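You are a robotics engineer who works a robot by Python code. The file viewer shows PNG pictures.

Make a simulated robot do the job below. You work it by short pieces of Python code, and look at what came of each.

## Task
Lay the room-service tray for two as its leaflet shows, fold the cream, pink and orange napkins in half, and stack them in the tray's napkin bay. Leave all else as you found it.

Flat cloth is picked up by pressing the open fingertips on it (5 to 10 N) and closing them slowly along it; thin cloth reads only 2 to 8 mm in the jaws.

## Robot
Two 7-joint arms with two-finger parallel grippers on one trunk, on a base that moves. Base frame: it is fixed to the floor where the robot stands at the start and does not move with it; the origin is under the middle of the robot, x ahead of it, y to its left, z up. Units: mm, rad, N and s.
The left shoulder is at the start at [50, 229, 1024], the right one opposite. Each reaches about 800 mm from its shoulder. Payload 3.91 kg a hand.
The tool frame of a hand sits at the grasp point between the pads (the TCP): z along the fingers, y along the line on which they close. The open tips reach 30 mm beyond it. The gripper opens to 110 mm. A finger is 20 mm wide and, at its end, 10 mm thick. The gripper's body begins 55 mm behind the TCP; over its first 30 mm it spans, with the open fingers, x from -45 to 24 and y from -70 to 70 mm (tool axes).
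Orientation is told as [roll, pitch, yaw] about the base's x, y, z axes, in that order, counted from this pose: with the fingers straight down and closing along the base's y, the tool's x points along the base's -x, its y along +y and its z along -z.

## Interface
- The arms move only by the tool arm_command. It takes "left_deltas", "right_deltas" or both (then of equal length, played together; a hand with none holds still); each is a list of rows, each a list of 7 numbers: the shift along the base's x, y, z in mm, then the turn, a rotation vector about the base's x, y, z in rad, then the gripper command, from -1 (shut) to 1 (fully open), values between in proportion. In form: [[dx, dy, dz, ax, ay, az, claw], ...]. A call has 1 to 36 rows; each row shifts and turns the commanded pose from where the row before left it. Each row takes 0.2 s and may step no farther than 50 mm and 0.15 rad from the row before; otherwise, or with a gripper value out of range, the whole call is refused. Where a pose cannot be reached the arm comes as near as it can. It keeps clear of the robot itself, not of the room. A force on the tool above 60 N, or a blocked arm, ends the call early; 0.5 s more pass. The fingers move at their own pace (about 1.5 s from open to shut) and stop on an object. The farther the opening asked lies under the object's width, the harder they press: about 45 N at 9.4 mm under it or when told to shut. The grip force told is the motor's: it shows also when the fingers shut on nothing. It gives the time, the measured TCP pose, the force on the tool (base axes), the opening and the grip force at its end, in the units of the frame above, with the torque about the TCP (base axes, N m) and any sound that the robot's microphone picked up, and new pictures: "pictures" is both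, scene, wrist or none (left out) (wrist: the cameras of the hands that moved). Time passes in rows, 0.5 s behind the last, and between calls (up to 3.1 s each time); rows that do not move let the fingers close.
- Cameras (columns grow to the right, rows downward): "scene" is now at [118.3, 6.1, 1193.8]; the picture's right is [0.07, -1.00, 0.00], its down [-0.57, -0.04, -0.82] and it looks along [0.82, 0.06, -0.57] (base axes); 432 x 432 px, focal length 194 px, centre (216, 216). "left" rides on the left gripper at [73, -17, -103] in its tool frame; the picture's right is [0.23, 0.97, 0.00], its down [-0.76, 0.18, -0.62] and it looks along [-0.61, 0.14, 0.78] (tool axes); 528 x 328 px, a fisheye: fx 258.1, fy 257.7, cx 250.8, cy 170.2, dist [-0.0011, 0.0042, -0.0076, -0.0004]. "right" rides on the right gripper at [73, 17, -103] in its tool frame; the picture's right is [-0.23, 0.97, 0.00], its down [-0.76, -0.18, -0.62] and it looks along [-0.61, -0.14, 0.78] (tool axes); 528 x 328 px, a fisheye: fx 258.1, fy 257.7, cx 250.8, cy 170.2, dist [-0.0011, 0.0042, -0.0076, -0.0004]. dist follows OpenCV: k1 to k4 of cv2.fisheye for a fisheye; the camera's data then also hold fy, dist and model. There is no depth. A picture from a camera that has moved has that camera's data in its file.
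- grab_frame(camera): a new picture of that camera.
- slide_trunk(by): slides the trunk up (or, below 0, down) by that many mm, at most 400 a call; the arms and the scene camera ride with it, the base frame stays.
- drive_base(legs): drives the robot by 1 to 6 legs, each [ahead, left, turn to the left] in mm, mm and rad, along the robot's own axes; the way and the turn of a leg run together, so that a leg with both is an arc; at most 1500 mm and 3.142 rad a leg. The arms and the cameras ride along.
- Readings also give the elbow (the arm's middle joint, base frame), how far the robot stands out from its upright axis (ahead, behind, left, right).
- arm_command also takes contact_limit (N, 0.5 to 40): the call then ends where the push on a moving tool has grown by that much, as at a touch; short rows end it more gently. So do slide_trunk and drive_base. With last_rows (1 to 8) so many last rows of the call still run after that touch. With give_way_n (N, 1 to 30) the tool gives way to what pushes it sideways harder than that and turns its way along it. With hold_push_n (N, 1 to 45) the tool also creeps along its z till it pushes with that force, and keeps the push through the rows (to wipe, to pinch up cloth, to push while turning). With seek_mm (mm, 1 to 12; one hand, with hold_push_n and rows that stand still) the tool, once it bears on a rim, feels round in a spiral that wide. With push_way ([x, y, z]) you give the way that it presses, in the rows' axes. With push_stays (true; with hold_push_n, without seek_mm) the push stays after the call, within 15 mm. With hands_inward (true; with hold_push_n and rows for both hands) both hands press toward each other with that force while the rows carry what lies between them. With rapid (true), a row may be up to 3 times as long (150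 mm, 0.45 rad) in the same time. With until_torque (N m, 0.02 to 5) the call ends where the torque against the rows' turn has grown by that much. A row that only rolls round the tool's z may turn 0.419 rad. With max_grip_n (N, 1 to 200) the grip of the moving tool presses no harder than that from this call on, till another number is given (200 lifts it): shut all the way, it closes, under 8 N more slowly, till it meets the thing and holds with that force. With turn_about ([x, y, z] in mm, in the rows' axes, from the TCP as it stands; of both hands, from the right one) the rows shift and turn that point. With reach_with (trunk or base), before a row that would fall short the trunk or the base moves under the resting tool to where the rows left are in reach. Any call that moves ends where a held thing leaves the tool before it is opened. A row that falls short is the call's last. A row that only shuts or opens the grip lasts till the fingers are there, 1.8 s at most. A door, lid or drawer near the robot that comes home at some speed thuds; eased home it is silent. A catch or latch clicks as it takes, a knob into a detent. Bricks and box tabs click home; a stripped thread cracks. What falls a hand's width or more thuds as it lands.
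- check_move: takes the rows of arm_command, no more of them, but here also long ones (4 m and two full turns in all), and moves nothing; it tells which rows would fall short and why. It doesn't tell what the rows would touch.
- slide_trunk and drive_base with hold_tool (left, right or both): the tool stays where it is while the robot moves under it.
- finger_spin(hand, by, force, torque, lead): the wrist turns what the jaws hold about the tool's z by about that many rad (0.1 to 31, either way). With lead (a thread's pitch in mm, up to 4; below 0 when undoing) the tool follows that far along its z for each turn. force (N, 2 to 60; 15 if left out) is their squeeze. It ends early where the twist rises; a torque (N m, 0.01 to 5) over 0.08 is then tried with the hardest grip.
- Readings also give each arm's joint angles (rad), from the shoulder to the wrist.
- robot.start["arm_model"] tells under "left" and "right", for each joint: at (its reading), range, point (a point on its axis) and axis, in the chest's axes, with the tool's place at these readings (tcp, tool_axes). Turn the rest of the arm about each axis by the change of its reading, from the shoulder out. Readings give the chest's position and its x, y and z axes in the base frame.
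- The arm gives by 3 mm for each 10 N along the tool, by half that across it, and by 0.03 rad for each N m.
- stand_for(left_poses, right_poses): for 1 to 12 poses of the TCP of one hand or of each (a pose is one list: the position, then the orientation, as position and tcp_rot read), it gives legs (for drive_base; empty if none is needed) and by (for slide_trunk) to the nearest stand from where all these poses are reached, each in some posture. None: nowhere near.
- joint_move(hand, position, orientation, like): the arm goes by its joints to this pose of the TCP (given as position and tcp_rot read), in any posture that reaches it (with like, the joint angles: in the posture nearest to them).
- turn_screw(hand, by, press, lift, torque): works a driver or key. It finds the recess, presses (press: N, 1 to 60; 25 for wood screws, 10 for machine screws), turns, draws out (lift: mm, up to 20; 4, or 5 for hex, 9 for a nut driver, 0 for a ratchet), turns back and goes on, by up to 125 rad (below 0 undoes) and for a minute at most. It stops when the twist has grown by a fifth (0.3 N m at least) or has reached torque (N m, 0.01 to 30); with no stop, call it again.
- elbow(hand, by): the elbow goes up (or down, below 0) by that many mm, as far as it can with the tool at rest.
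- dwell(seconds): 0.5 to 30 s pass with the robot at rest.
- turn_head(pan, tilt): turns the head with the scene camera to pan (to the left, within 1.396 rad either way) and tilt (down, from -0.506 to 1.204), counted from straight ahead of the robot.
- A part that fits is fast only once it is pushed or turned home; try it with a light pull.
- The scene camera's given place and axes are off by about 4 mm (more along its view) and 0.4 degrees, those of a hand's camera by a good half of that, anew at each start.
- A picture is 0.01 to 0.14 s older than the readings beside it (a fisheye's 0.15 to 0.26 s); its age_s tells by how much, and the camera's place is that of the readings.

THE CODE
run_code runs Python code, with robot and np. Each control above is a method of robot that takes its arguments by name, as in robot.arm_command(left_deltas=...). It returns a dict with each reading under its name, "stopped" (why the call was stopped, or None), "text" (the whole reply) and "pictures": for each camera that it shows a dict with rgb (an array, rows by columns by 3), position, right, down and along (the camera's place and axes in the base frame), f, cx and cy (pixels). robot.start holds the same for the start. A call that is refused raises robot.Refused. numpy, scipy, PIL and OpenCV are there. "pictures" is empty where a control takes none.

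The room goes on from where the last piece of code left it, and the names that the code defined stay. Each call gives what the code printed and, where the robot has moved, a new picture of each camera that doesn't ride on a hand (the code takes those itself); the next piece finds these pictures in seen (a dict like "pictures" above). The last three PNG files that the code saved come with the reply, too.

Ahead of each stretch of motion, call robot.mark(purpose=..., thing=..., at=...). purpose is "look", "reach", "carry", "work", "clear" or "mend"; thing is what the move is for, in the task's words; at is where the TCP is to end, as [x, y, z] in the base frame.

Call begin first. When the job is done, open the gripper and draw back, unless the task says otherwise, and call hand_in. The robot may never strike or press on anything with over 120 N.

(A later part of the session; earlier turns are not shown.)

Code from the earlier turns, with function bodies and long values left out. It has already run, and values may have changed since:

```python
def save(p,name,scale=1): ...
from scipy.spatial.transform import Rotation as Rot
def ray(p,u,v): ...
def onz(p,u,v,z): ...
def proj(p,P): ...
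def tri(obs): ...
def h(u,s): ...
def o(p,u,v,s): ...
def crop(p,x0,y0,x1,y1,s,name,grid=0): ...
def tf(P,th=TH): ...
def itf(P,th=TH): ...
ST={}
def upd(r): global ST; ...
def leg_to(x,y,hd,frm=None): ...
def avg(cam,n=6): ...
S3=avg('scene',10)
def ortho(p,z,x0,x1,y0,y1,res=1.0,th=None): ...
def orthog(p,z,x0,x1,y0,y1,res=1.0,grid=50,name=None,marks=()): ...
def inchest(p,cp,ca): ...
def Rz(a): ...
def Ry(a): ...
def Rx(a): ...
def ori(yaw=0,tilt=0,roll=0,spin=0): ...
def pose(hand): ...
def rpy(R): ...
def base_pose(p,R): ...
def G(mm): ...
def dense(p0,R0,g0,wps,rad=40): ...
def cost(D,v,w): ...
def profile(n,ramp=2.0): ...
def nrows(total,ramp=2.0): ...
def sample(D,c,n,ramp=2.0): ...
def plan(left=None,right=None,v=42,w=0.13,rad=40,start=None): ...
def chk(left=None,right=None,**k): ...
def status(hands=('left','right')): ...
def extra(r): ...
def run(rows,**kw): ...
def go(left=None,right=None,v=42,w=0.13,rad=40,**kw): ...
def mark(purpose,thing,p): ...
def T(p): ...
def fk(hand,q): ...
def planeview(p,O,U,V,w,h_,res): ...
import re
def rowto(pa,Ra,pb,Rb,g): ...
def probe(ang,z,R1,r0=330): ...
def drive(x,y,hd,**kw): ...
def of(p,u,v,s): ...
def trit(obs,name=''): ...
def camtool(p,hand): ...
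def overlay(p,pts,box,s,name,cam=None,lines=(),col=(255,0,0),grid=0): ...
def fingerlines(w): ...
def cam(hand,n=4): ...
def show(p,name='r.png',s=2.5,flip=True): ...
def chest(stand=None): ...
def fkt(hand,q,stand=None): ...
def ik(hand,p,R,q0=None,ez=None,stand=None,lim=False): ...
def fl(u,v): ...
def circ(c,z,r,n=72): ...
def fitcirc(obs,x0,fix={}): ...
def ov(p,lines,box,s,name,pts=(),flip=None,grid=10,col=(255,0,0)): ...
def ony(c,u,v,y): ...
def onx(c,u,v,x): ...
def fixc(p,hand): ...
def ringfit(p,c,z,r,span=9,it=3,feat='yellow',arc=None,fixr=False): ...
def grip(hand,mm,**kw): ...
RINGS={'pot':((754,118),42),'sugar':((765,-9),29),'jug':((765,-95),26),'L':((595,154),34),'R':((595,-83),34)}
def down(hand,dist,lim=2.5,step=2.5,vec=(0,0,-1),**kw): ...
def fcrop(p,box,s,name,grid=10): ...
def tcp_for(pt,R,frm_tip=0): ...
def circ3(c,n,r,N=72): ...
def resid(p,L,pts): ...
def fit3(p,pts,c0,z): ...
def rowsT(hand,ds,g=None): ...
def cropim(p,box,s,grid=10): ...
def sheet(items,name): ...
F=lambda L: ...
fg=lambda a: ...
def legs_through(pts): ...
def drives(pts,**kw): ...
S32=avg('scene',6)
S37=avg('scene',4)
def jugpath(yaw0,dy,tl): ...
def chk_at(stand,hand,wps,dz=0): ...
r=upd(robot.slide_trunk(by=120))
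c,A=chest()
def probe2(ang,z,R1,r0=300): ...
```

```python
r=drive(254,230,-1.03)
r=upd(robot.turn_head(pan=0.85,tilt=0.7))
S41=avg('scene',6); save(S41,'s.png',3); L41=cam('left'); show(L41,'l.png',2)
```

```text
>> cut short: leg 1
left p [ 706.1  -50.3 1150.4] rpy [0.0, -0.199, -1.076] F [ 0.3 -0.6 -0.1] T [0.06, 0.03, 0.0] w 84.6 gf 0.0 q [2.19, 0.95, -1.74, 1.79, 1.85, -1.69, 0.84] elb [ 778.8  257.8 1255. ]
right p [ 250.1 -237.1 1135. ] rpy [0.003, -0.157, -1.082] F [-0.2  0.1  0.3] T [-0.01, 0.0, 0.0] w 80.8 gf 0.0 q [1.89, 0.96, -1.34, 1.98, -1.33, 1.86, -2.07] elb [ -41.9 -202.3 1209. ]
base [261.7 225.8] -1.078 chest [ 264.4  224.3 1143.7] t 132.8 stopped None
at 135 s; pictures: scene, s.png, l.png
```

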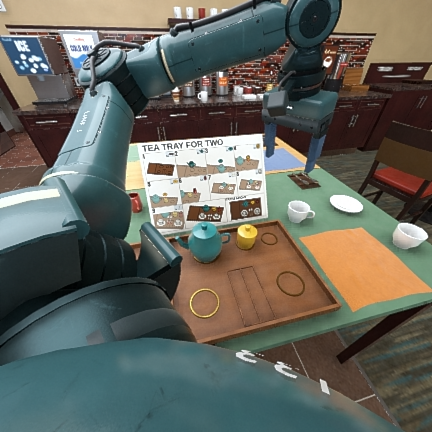

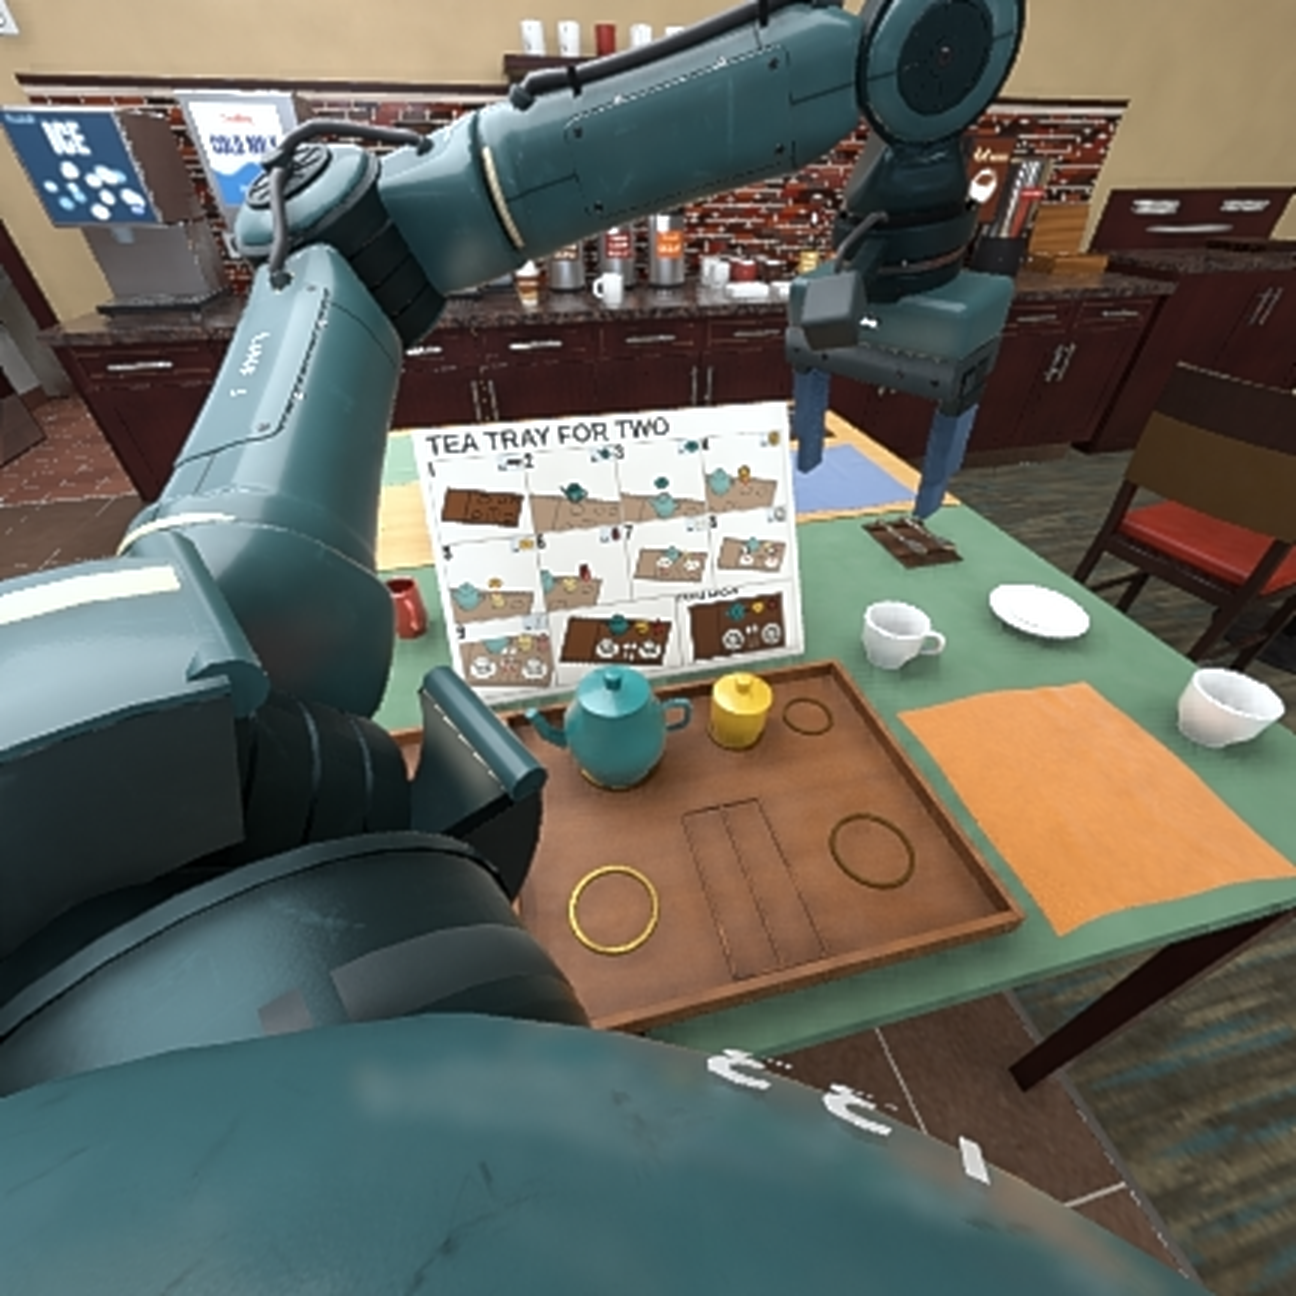

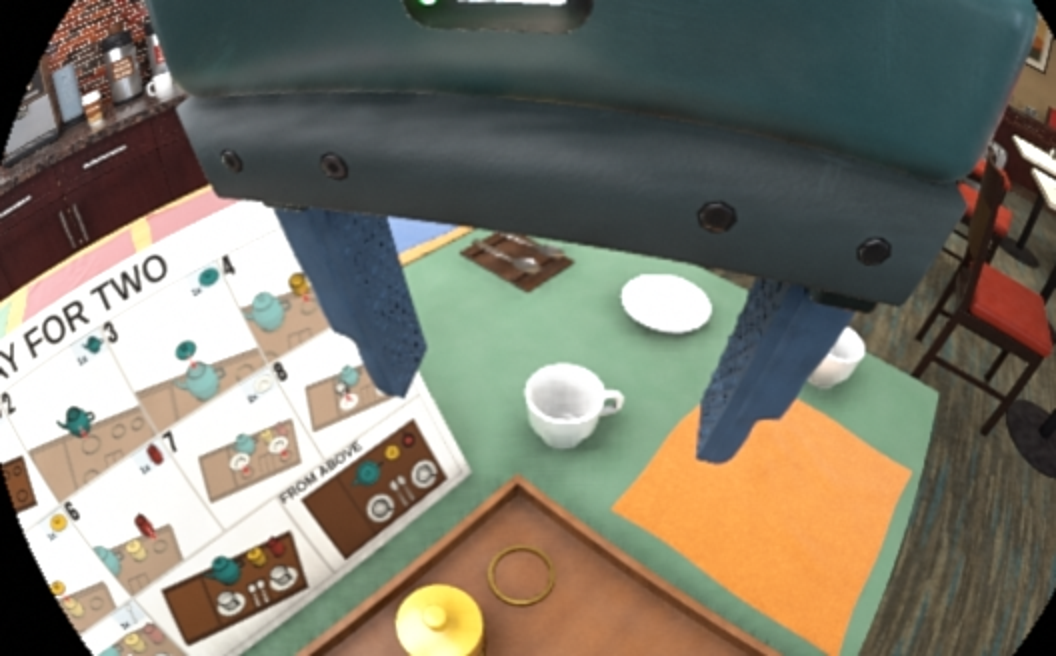

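```python
for k in ('L','R','jug'): print(k,ringfit(S41,RINGS[k][0],834,RINGS[k][1],span=12), ringfit(S3,RINGS[k][0],834,RINGS[k][1],span=12)[0])
for n,(p,u,v) in dict(e1=o(S41,800,1036,3),e2=o(S41,1290,888,3),e3=o(S41,1000,975,3)).items(): print(n,tf(onz(p,u,v,823)))
print(ST['stands out'],ST['chest axes'],ST['trunk travel left (down, up)'])
print(ringfit(L41,(760,-99),826,25,span=12))
print(chk_at((264.4,224.3,-1.08),'left',jugpath(-1.83,2.62,0.22)[:-1]))
```

```text
L (array([593.9, 154.3]), np.float64(34.19787693890074), 72, 0.048050168511721836) [594.2 154.3]
Traceback (most recent call last):
  File "code85", line 2, in <module>
    for k in ('L','R','jug'): print(k,ringfit(S41,RINGS[k][0],834,RINGS[k][1],span=12), ringfit(S3,RINGS[k][0],834,RINGS[k][1],span=12)[0])
                                      ~~~~~~~^^^^^^^^^^^^^^^^^^^^^^^^^^^^^^^^^^^^^^^^^
  File "code27", line 24, in ringfit
    s=least_squares(lambda x:np.hypot(pts[:,0]-x[0],pts[:,1]-x[1])-(r if fixr else x[2]),[c[0],c[1],r],loss='soft_l1',f_scale=0.5); c=s.x[:2]; r=r if fixr else s.x[2]
  File "code27", line 24, in <lambda>
    s=least_squares(lambda x:np.hypot(pts[:,0]-x[0],pts[:,1]-x[1])-(r if fixr else x[2]),[c[0],c[1],r],loss='soft_l1',f_scale=0.5); c=s.x[:2]; r=r if fixr else s.x[2]
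                                      ~~~^^^^^
IndexError: too many indices for array: array is 1-dimensional, but 2 were indexed
at 135 s; pictures: none, as the robot has not moved
```

```python
for n,(p,u,v) in dict(e1=o(S41,800,1025,3),e2=o(S41,1290,886,3),e3=o(S41,1000,968,3)).items(): print(n,tf(onz(p,u,v,823)))
print(ST['stands out'],ST['chest axes'],ST['trunk travel left (down, up)'])
print(chk_at((264.4,224.3,-1.08),'left',jugpath(-1.83,2.62,0.22)[:-1]))
Rj=ori(-1.83,0.22)
wp=[([820,250,1070],ori(-1.3,0.22),G(80)),([930,410,1020],ori(-1.7,0.22),G(78)),([1038,372,965],Rj,G(76))]
print(chk(left=wp+[([1038,353,880],Rj)],rad=70))
```

```text
e1 [481.7  37.9 823. ]
e2 [ 482.6 -419.7  823. ]
e3 [ 482.2 -130.1  823. ]
[480.0, 300.0, 530.0, 540.0] [[0.8239, -0.5668, 0.0], [0.5668, 0.8239, 0.0], [0.0, 0.0, 1.0]] [-364.0, 139.0]
every row is in reach
(20, 'every row is in reach')
at 135 s; pictures: scene
```

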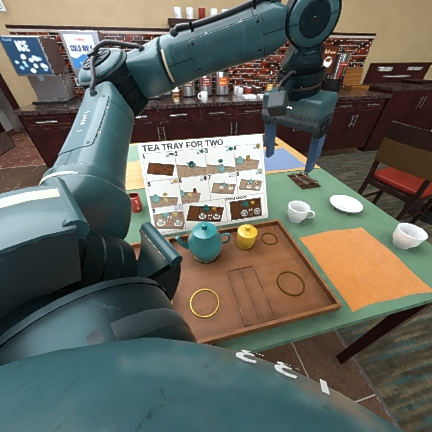

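```python
r=go(left=wp,rad=70,v=38)
L42=cam('left'); show(L42,'l.png'); sheet([(L42,(180,130,360,310),6)],'a.png')
```

```text
>> left joints allow a turn about the tool's z of: [1.396, -4.538]
left p [1037.4  372.6  964.1] rpy [0.002, -0.218, -1.836] F [-0.1 -0.2 -0.1] T [0.02, -0.01, 0.0] w 75.5 gf 0.0 q [1.62, 1.72, -1.58, 0.86, 1.76, -1.6, -1.61] elb [ 750.9  458.  1143.1]
base [261.8 225.9] -1.078 chest [ 264.8  224.4 1144.8] t 139.2 stopped None
at 139 s; pictures: scene, l.png, a.png
```

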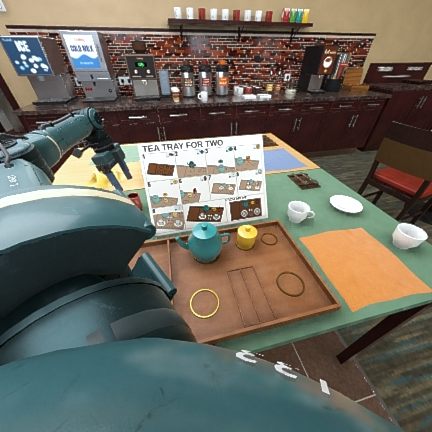

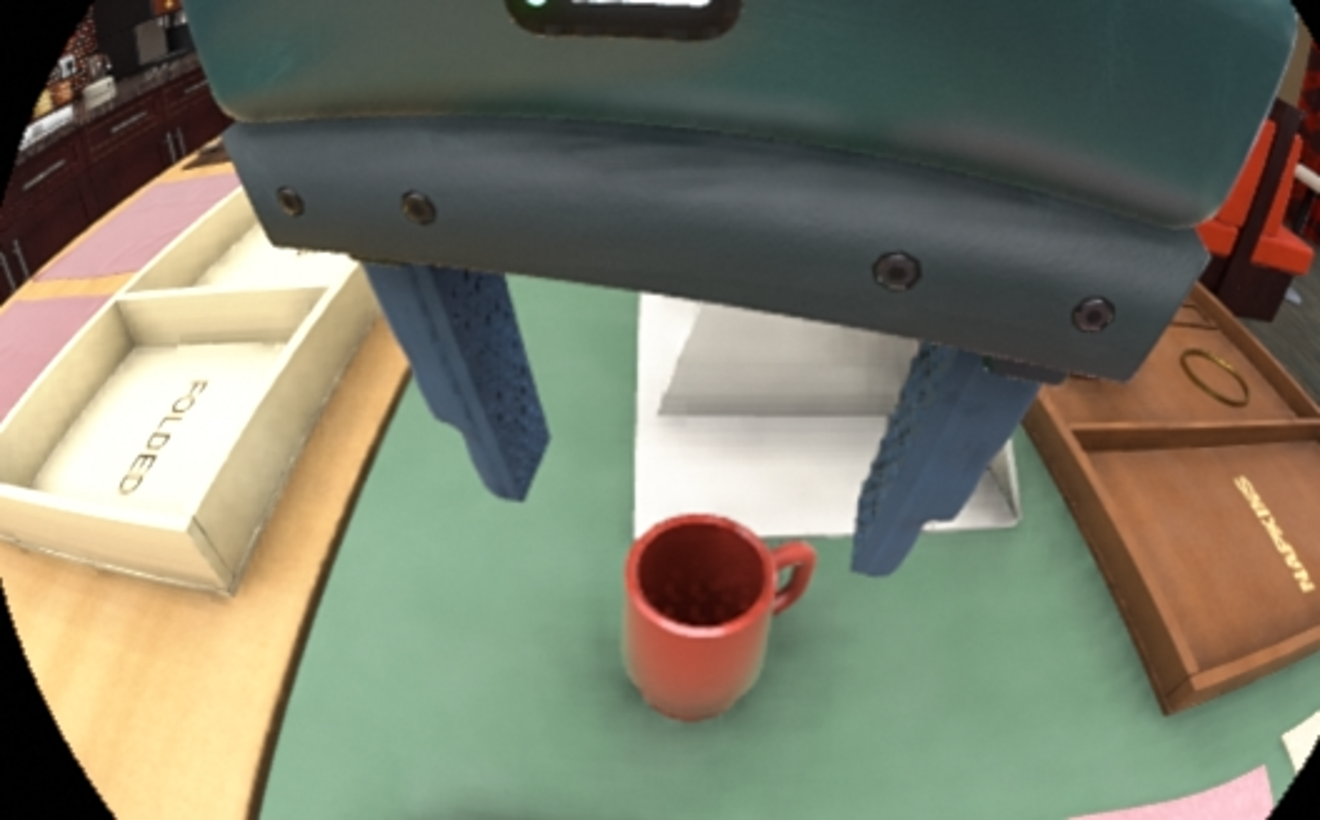

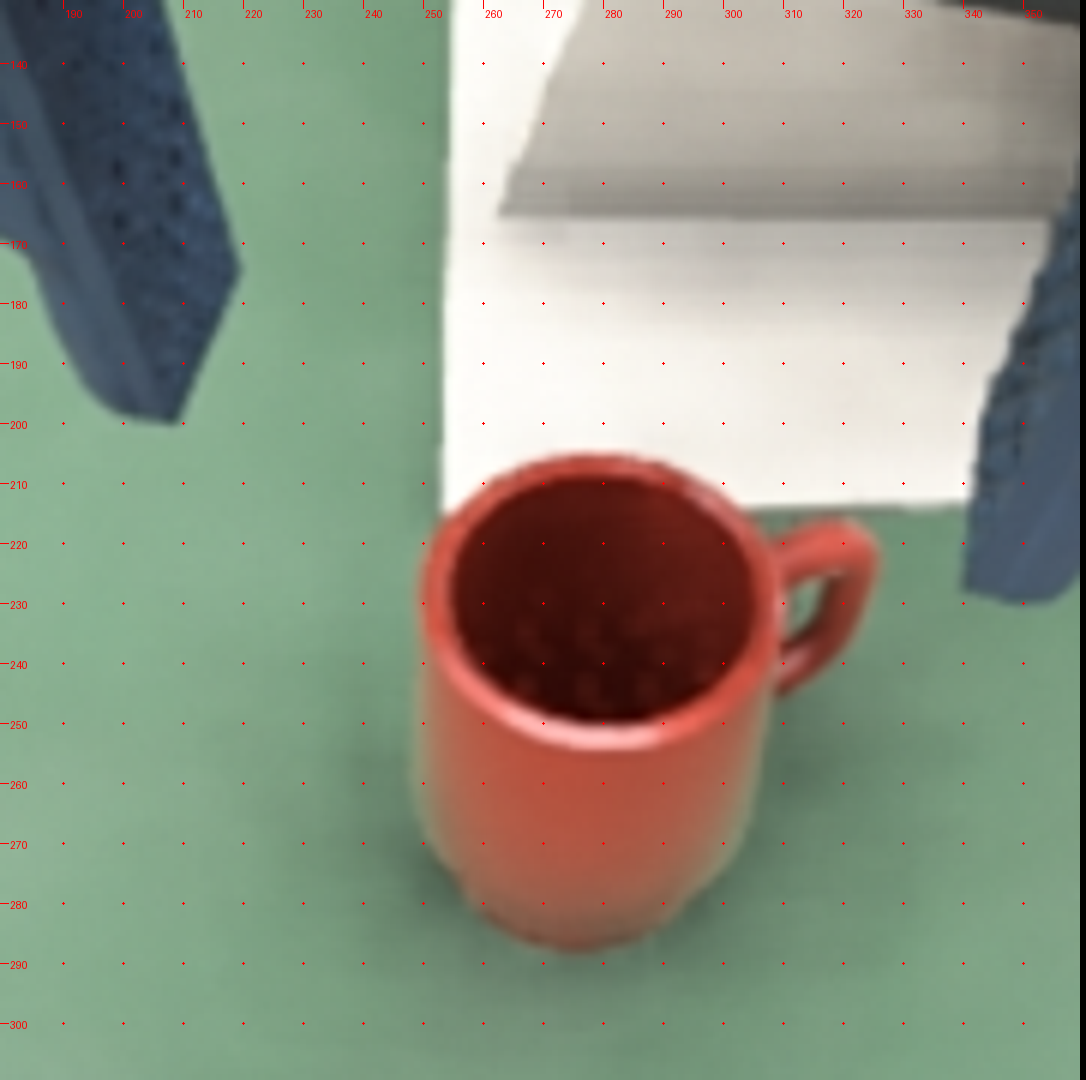

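```python
jo=(L42,F([(249.3,228),(253,215),(264,207.5),(279,205),(294,208),(305,216),(310.3,230),(305,244),(294,251.8),(280,254.5),(265,251),(253,241.5)]))
jf=(L42,F([(257,279),(263,285),(275,288.3),(287,285.5),(294,280.5)]))
for z in (879,883,887,891):
    X=fitcirc([jo],(1038,349,880,24),{2:z})[0]; print(X,fitcirc([jf],(1038,349,812,21),{0:X[0],1:X[1]})[0])
    for q in [(319.5,219.5),(322,222)]:
        H=onz(T(L42),*fl(*q),z-19); print('   handle',H,np.round(np.arctan2(H[1]-X[1],H[0]-X[0]),2),np.hypot(*(H[:2]-X[:2])).round(1))
print('plate corner',onz(T(L42),*of(L42,1018,522,2.5)[1:],818),'fin',onz(T(L42),*fl(262.5,165.5),818))
```

```text
[1030.8  348.2  879.    24.5] [1030.8  348.2  806.1   22.9]
   handle [991.8 326.2 860. ] -2.63 44.8
   handle [989.9 329.2 860. ] -2.71 45.1
[1031.2  351.   883.    24. ] [1031.2  351.   811.8   22.4]
   handle [992.9 329.2 864. ] -2.62 44.0
   handle [991.1 332.2 864. ] -2.7 44.3
[1031.5  353.8  887.    23.4] [1031.5  353.8  817.5   21.8]
   handle [994.1 332.2 868. ] -2.62 43.2
   handle [992.3 335.1 868. ] -2.7 43.5
[1031.9  356.7  891.    22.8] [1031.9  356.7  823.2   21.3]
   handle [995.2 335.2 872. ] -2.61 42.5
   handle [993.4 338.  872. ] -2.69 42.7
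plate corner [860.3 285.  818. ] fin [1043.8  202.4  818. ]
at 139 s; pictures: none, as the robot has not moved
```

```python
gj=np.array([1031.4,353,862])-Rj[:,2]*16
r=go(left=[(gj+[0,2,45],Rj,G(72)),(gj,Rj,G(68))],v=20,rad=15,contact_limit=4)
r=grip('left',None,max_grip_n=25)
L43=cam('left'); sheet([(L43,(180,100,360,300),5.5)],'a.png')
```

```text
>> left joints allow a turn about the tool's z of: [1.222, -4.538]
left p [1033.2  355.4  878.2] rpy [0.0, -0.217, -1.822] F [ 0.  -0.4  0. ] T [0.05, 0.01, 0.0] w 69.6 gf 0.1 q [1.49, 1.68, -1.86, 0.88, 2.04, -1.31, -1.64] elb [ 757.3  446.6 1140.1]
base [261.8 225.9] -1.078 chest [ 264.9  224.3 1144.8] t 143.1 stopped None
  >> left joints allow a turn about the tool's z of: [1.222, -4.538]
left p [1032.8  355.6  878.3] rpy [-0.001, -0.217, -1.823] F [-0.3 -0.2  0.1] T [0.04, -0.02, -0.01] w 49.4 gf 26.3 q [1.49, 1.68, -1.86, 0.88, 2.04, -1.31, -1.64] elb [ 757.3  446.6 1140.1]
base [261.8 225.9] -1.078 chest [ 264.8  224.3 1144.8] t 144.7 stopped None
at 145 s; pictures: scene, a.png
```

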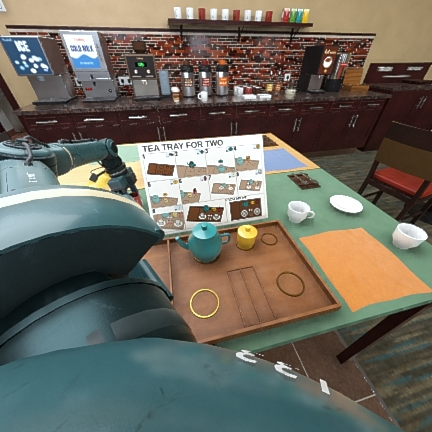

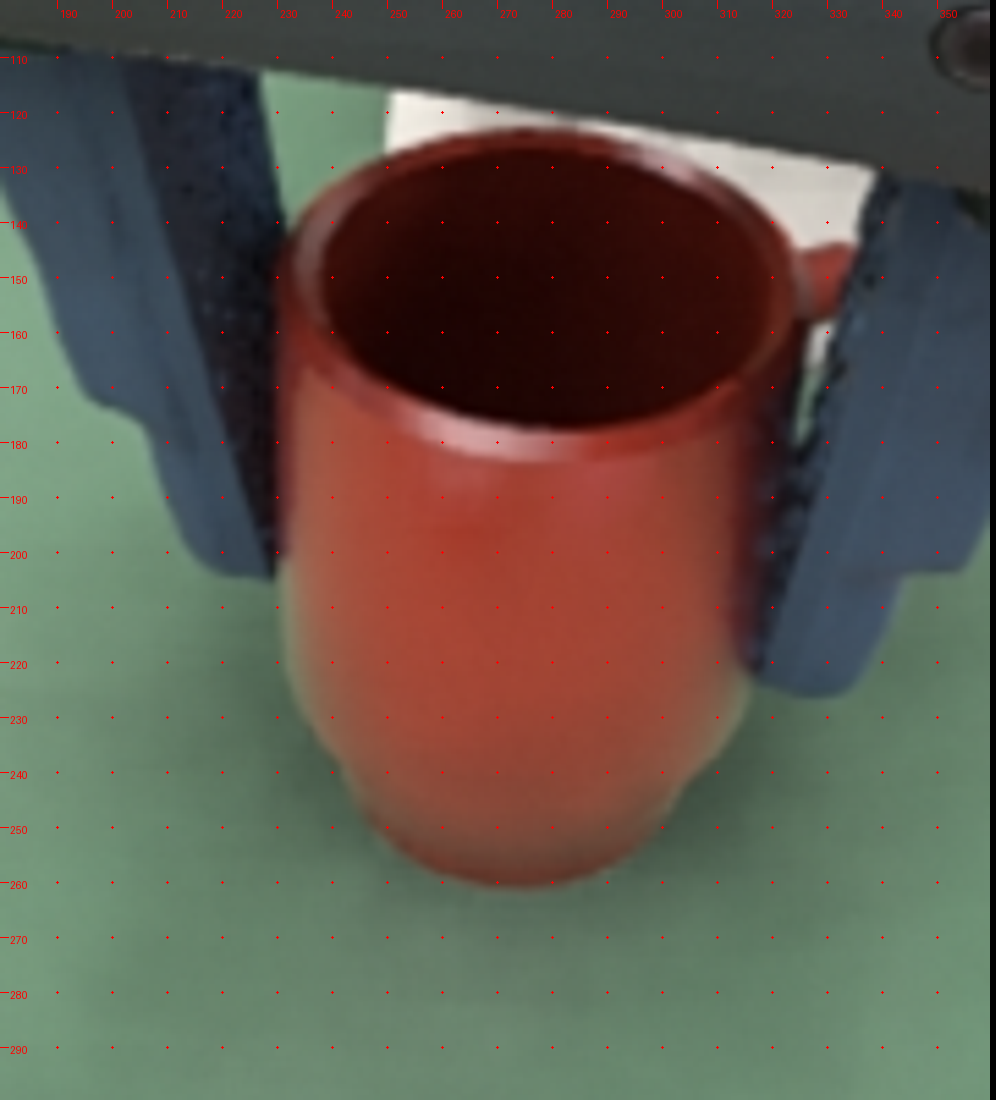

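```python
jo=(L43,F([(230,148),(236,135),(252,126),(275,122.5),(297,125.5),(315,135),(327,153),(319,171),(300,181),(280,183.5),(258,180.5),(239,168)]))
jf=(L43,F([(243,242),(249,251),(260,258.5),(274,261),(288,259),(298,251.5),(303,244)]))
print(fitcirc([jo,(L42,F([(249.3,228),(253,215),(264,207.5),(279,205),(294,208),(305,216),(310.3,230),(305,244),(294,251.8),(280,254.5),(265,251),(253,241.5)]))],(1031,353,886,23.5)))
for z in (884,886,888):
    X=fitcirc([jo],(1031,353,886,24),{2:z})[0]; print(X,fitcirc([jf],(1031,353,817,21),{0:X[0],1:X[1]})[0])
Rj2=ori(-1.823+2.64,0.217)
X=fitcirc([jf],(1031,353,817,21),{2:817})[0]; P,R=pose('left'); JF=R.T@(X[:3]-P); print(X,JF)
pp=np.array([758,-98,828+32])-Rj2@JF
wp=[([1033,368,980],ori(-1.823,0.217),-1),([860,410,1030],ori(-1.4,0.217),-1),([785,190,1050],ori(-0.55,0.217),-1),([755,-60,1020],ori(0.55,0.217),-1),(pp+[0,0,50],Rj2,-1),(pp,Rj2,-1)]
print(pp,chk(left=wp+[(pp-[0,0,38],Rj2)],rad=60))
```

```text
(array([1033.3,  357.2,  891.9,   22.5]), array([-0.5, -1.2, -0.5,  0. ,  0.2,  1.3,  1.8,  1.6,  0.5, -0.2, -1.2,  0.2,  2. ,  0.5,  0.5,  0.2, -0.9, -1.7, -2. , -1.6, -1. , -0.4,  0.4,  0.9]))
[1033.1  346.9  884.    24.8] [1033.1  346.9  808.2   22.6]
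[1033.3  349.5  886.    24.2] [1033.3  349.5  812.1   22. ]
[1033.5  352.1  888.    23.5] [1033.5  352.1  816.    21.4]
[1033.   353.1  817.    21.1] [10.9  0.9 60.4]
[ 757.  -100.3  921.3] (28, 'every row is in reach')
at 145 s; pictures: scene
```

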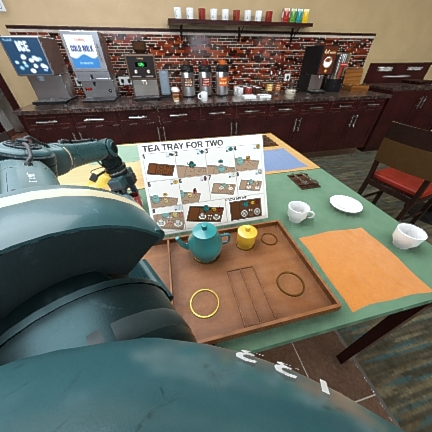

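```python
mark('carry','the jug',pp-[0,0,36])
r=go(left=wp,rad=60,v=40)
L44=cam('left'); show(L44,'l.png'); sheet([(L44,(210,200,340,320),8)],'a.png')
```

```text
>> left joints allow a turn about the tool's z of: [5.585, -0.349]
left p [ 757.5 -100.2  920.4] rpy [0.0, -0.222, 0.814] F [ 0.  -0.4 -0.9] T [0.05, 0.02, 0.01] w 49.4 gf 26.4 q [1.49, 0.74, -1.57, 1.45, 1.41, -1.7, 2.6] elb [ 775.2  166.  1123.9]
base [261.8 225.9] -1.078 chest [ 264.9  224.3 1143.2] t 150.4 stopped None
at 150 s; pictures: scene, l.png, a.png
```

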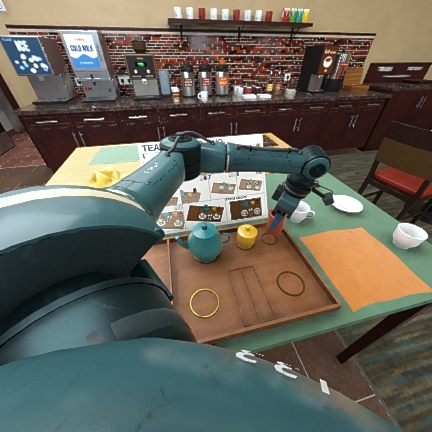

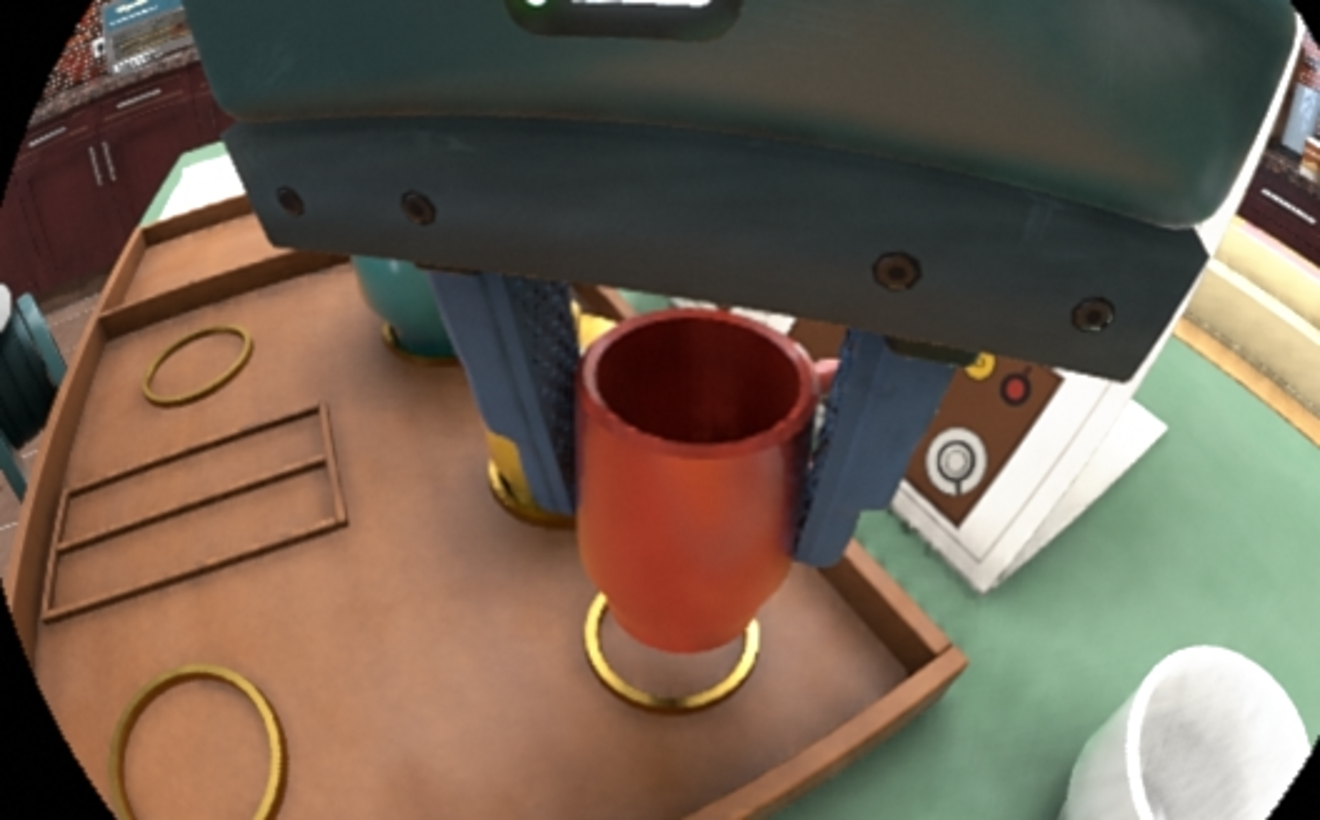

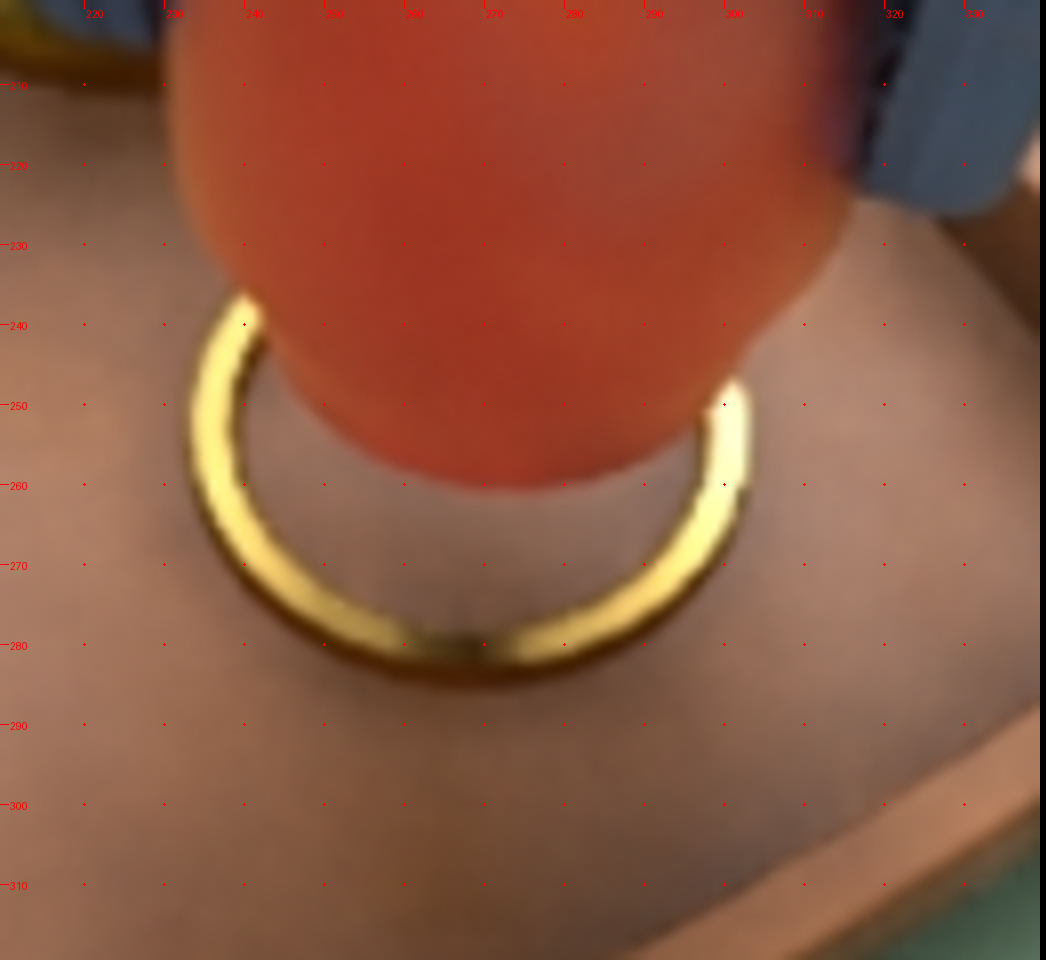

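```python
rm=(L44,F([(238.5,242),(235.7,252),(237,262),(243,271.5),(253,278),(267,281),(282,278.5),(293,271),(299.3,261),(300.5,252)]))
for z in (822,825,828,831):
    print(z,fitcirc([rm],(758,-98,828,25),{2:z})[0],ringfit(L44,(595,-81),z,34,span=12,feat=fg)[:2],ringfit(L44,(595,154),z,34,span=12,feat=fg)[:2])
P,R=pose('left'); print(P+R@JF)
```

```text
822 [761.2 -90.3 822.   25.9] (array([593.7, -77.2]), np.float64(35.07408385584641)) (array([591.8, 161.2]), np.float64(34.850373586080714))
825 [760.3 -91.8 825.   25.4] (array([595.6, -78.8]), np.float64(34.49664196327576)) (array([593.7, 155.6]), np.float64(34.278524181967725))
828 [759.4 -93.2 828.   25. ] (array([597.4, -80.5]), np.float64(33.91906660852058)) (array([595.6, 150. ]), np.float64(33.70639994414476))
831 [758.5 -94.7 831.   24.6] (array([599.3, -82.2]), np.float64(33.340754838851275)) (array([597.5, 144.4]), np.float64(33.134095084428154))
[758.7 -97.7 859.1]
at 150 s; pictures: none, as the robot has not moved
```

```python
pp=np.array([760.1,-92.2,826+4])-R@JF
r=go(left=[(pp,R,-1)],v=11)
L45=cam('left'); sheet([(L45,(220,215,330,285),10)],'a.png')
P,R=pose('left'); print(P+R@JF)
```

```text
>> left joints allow a turn about the tool's z of: [5.585, -0.349]
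left p [759.1 -94.8 892.4] rpy [0.0, -0.222, 0.814] F [ 0.2 -0.5 -0.9] T [0.06, 0.05, 0.02] w 49.4 gf 26.1 q [1.46, 0.75, -1.61, 1.45, 1.39, -1.64, 2.61] elb [ 775.6  169.1 1116. ]
base [261.8 225.9] -1.078 chest [ 264.8  224.3 1144. ] t 151.8 stopped None
[760.2 -92.3 831.1]
at 152 s; pictures: scene, a.png
```

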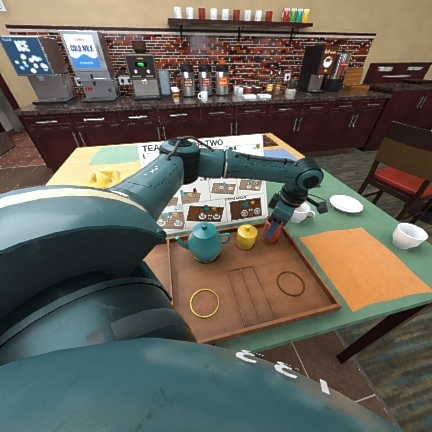

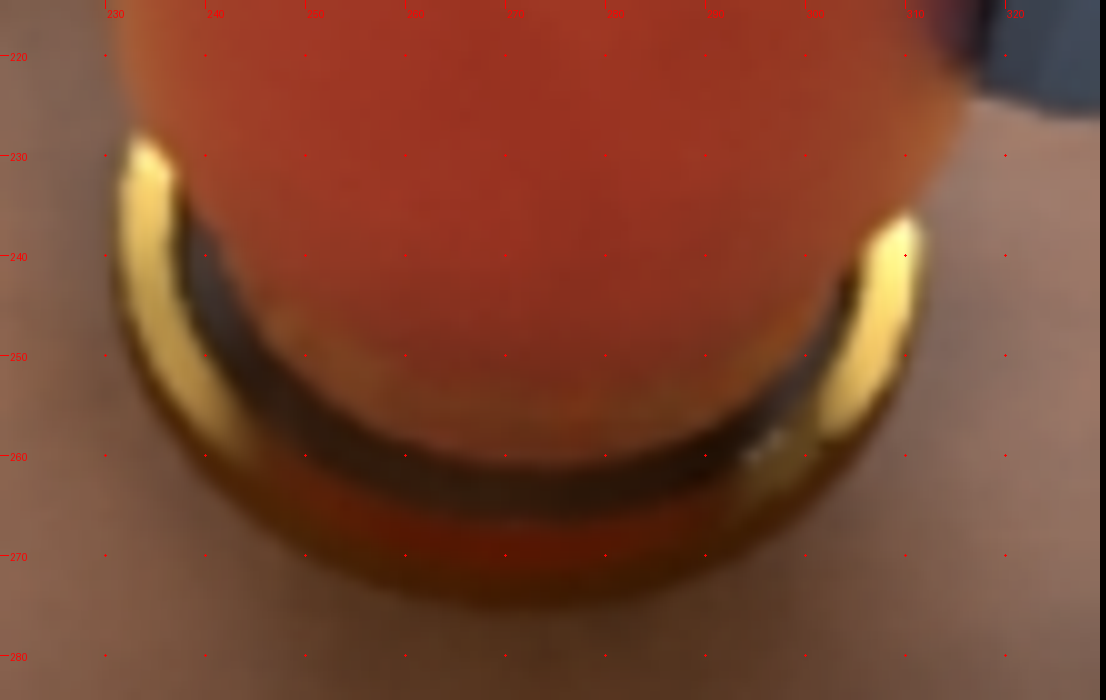

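```python
rm=(L45,F([(234,233),(234,241),(236,249),(241,256),(252,264.5),(262,268),(272,269),(284,267),(297,261),(304,254),(308,246),(309,239)]))
for z in (824,826,828): print(z,fitcirc([rm],(758,-98,828,25),{2:z}))
X=fitcirc([rm],(758,-98,828,25),{3:25.2})[0]; d=X[:2]-(P+R@JF)[:2]; print(X,d)
r=run(rowsT('left',[[d[0]/2,d[1]/2,-0.5],[d[0]/2,d[1]/2,-1]]+[[0,0,-2]]*8),contact_limit=2.5); status(['left'])
L46=cam('left'); sheet([(L46,(220,215,330,285),10)],'a.png')
P,R=pose('left'); print(P+R@JF)
```

```text
824 (array([762.4, -89.1, 824. ,  26.4]), array([ 0.2,  0.2, -0.3, -0.1, -0.2, -0.1,  0.1,  0.4,  0.1, -0.1, -0.1, -0. ]))
826 (array([761.6, -90.2, 826. ,  26. ]), array([ 0.2,  0.2, -0.3, -0.1, -0.2, -0.1,  0.1,  0.4,  0.1, -0.1, -0.1, -0. ]))
828 (array([760.9, -91.3, 828. ,  25.7]), array([ 0.2,  0.2, -0.3, -0.1, -0.2, -0.1,  0.1,  0.4,  0.1, -0.1, -0.1, -0. ]))
[759.9 -92.9 830.8  25.2] [-0.3 -0.6]
  >> left joints allow a turn about the tool's z of: [5.585, -0.349]
  >> stopped in row 6 (left hand): the force on the tool changed by as much as was asked; the commanded pose now lies on the row's line, as far along as the tool got
STOPPED stopped in row 6 (left hand): the force on the tool changed by as much as was asked; the commanded pose now lies on the row's line, as far along as the tool got
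left p [758.8 -95.8 887.3] rpy [0.0, -0.222, 0.814] F [-0.  -0.3 -0.5] T [0.04, 0.01, 0.0] w 49.3 gf 26.1 q [1.45, 0.74, -1.61, 1.45, 1.38, -1.63, 2.61] elb [ 775.3  168.3 1114.1]
base [261.8 225.9] -1.078 chest [ 264.8  224.3 1144. ] t 153.5 stopped stopped in row 6 (left hand): the force on the tool changed by as much as was asked; the commanded pose now lies on the row's line, as far along as the tool got
[760.  -93.3 826. ]
at 153 s; pictures: scene, a.png
```

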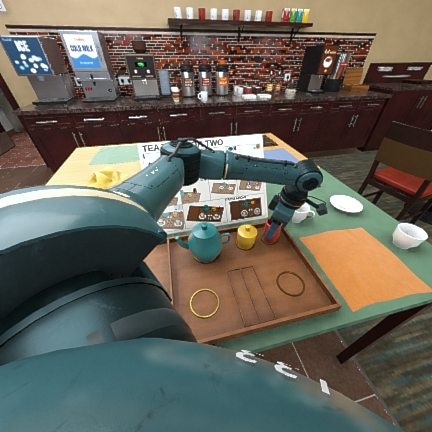

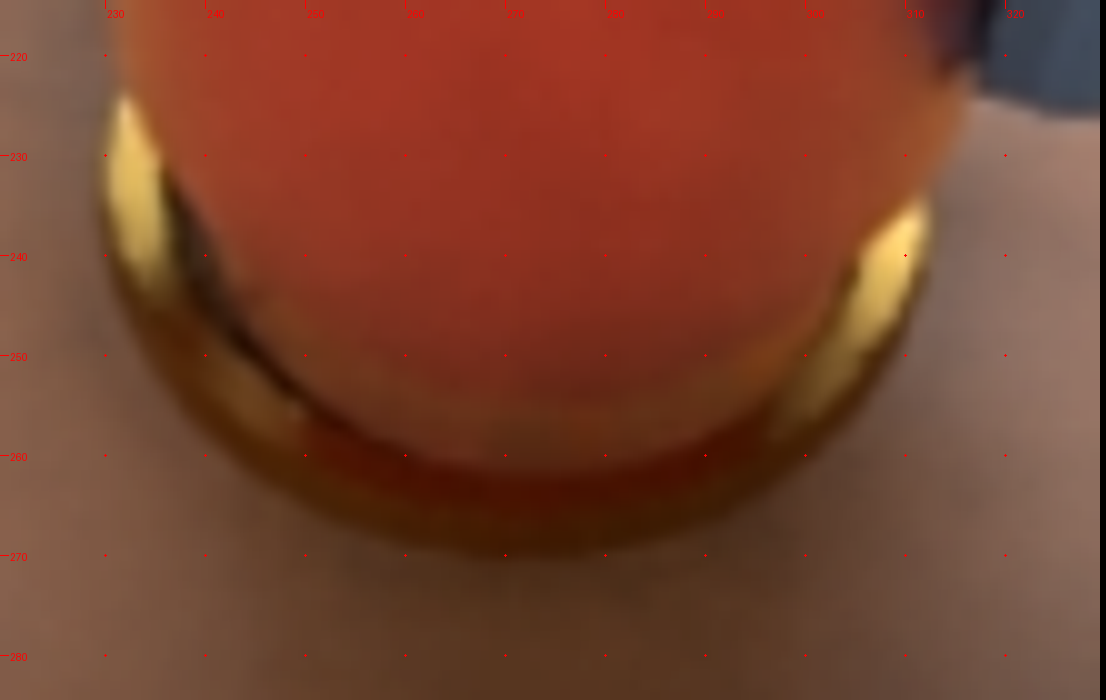

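```python
r=run(rowsT('left',[[0.3,0.7,0.3],[0.2,0.6,0]]+[[0,0,-1.5]]*5),contact_limit=2.5); status(['left'])
L47=cam('left'); sheet([(L47,(220,215,330,285),10)],'a.png')
P,R=pose('left'); print(P+R@JF)
```

```text
>> left joints allow a turn about the tool's z of: [5.585, -0.349]
  >> stopped in row 7 (left hand): the force on the tool changed by as much as was asked; the commanded pose now lies on the row's line, as far along as the tool got
STOPPED stopped in row 7 (left hand): the force on the tool changed by as much as was asked; the commanded pose now lies on the row's line, as far along as the tool got
left p [758.1 -94.3 883.2] rpy [0.0, -0.222, 0.814] F [-0.  -0.3  0. ] T [0.03, 0.01, 0.0] w 49.3 gf 26.1 q [1.44, 0.74, -1.61, 1.45, 1.38, -1.62, 2.61] elb [ 775.7  169.  1112.1]
base [261.8 225.9] -1.078 chest [ 264.7  224.4 1144. ] t 155.4 stopped stopped in row 7 (left hand): the force on the tool changed by as much as was asked; the commanded pose now lies on the row's line, as far along as the tool got
[759.3 -91.8 821.9]
at 155 s; pictures: scene, a.png
```

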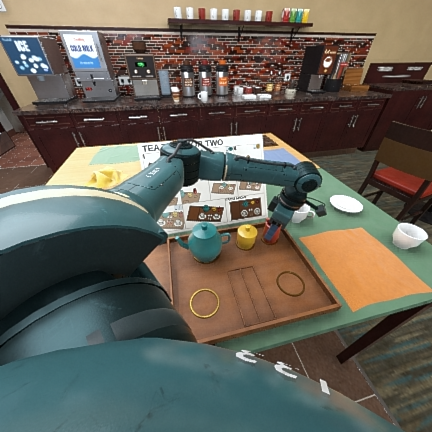

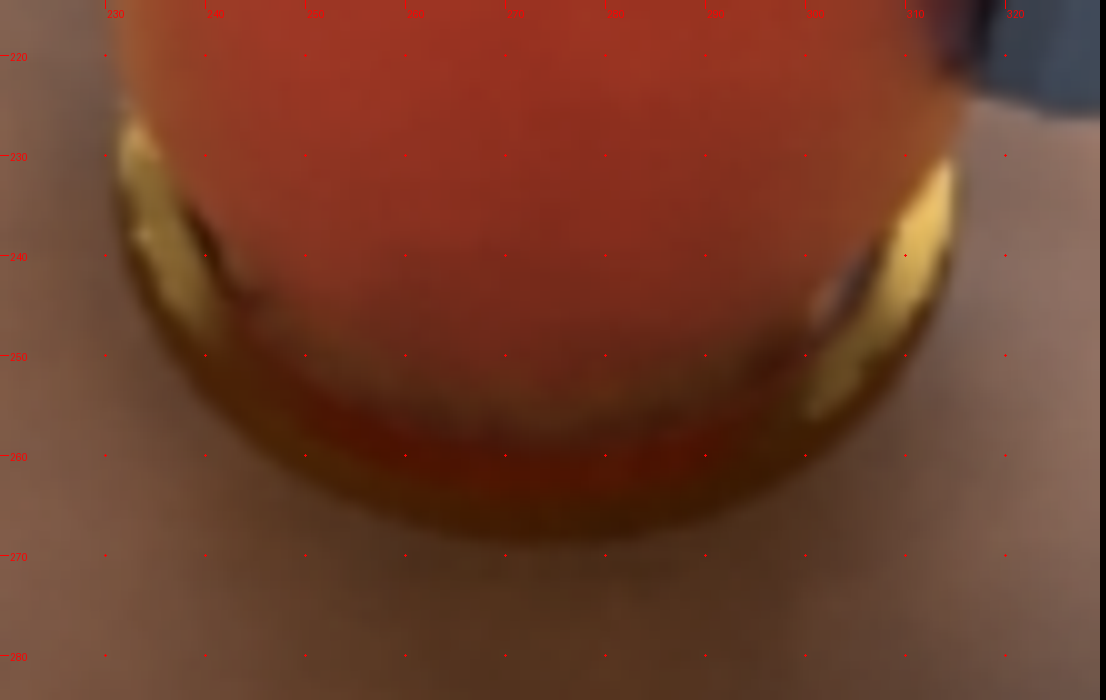

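```python
mark('clear','the jug',[757,-97,1000])
r=grip('left',68,max_grip_n=200)
L48=cam('left'); sheet([(L47,(200,110,350,285),3.5),(L48,(200,110,350,285),3.5)],'a.png')
Rsa=ori(0.3,0.17); SL=np.array([1100,478,0.]); fw=np.array([np.cos(.3),np.sin(.3),0])
pre=SL-fw*60+[0,0,915]
wp=[([757,-97,950],None,G(68)),([755,-50,1020],ori(0.7,0.2),G(80)),([800,250,1030],ori(0.4,0.18),G(100)),([900,410,1000],Rsa,1),(pre,Rsa,1)]
print(chk(left=wp+[(SL-fw*43+[0,0,853],Rsa)],rad=50))
mark('reach','the left saucer',SL-fw*43+[0,0,853])
r=go(left=wp,rad=50,v=42)
L49=cam('left'); show(L49,'l.png')
```

```text
>> left joints allow a turn about the tool's z of: [5.585, -0.349]
left p [758.6 -94.3 883.2] rpy [0.0, -0.222, 0.814] F [ 0.  -0.4 -0.1] T [0.05, 0.01, 0.01] w 68.3 gf 0.0 q [1.44, 0.75, -1.61, 1.45, 1.38, -1.62, 2.61] elb [ 775.7  169.  1112.1]
base [261.8 225.9] -1.078 chest [ 264.7  224.4 1144. ] t 156.2 stopped None
(23, 'every row is in reach')
  >> left joints allow a turn about the tool's z of: [3.491, -2.443]
left p [1042.5  460.9  915.3] rpy [-0.002, -0.168, 0.303] F [-0.1 -0.5 -0.3] T [0.07, -0.02, 0.01] w 108.6 gf 0.0 q [1.64, 1.9, -1.75, 1.05, 1.52, -1.32, 0.55] elb [ 717.3  500.2 1134.9]
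base [261.8 225.9] -1.078 chest [ 264.6  224.4 1144.3] t 161.1 stopped None
at 161 s; pictures: scene, a.png, l.png
```

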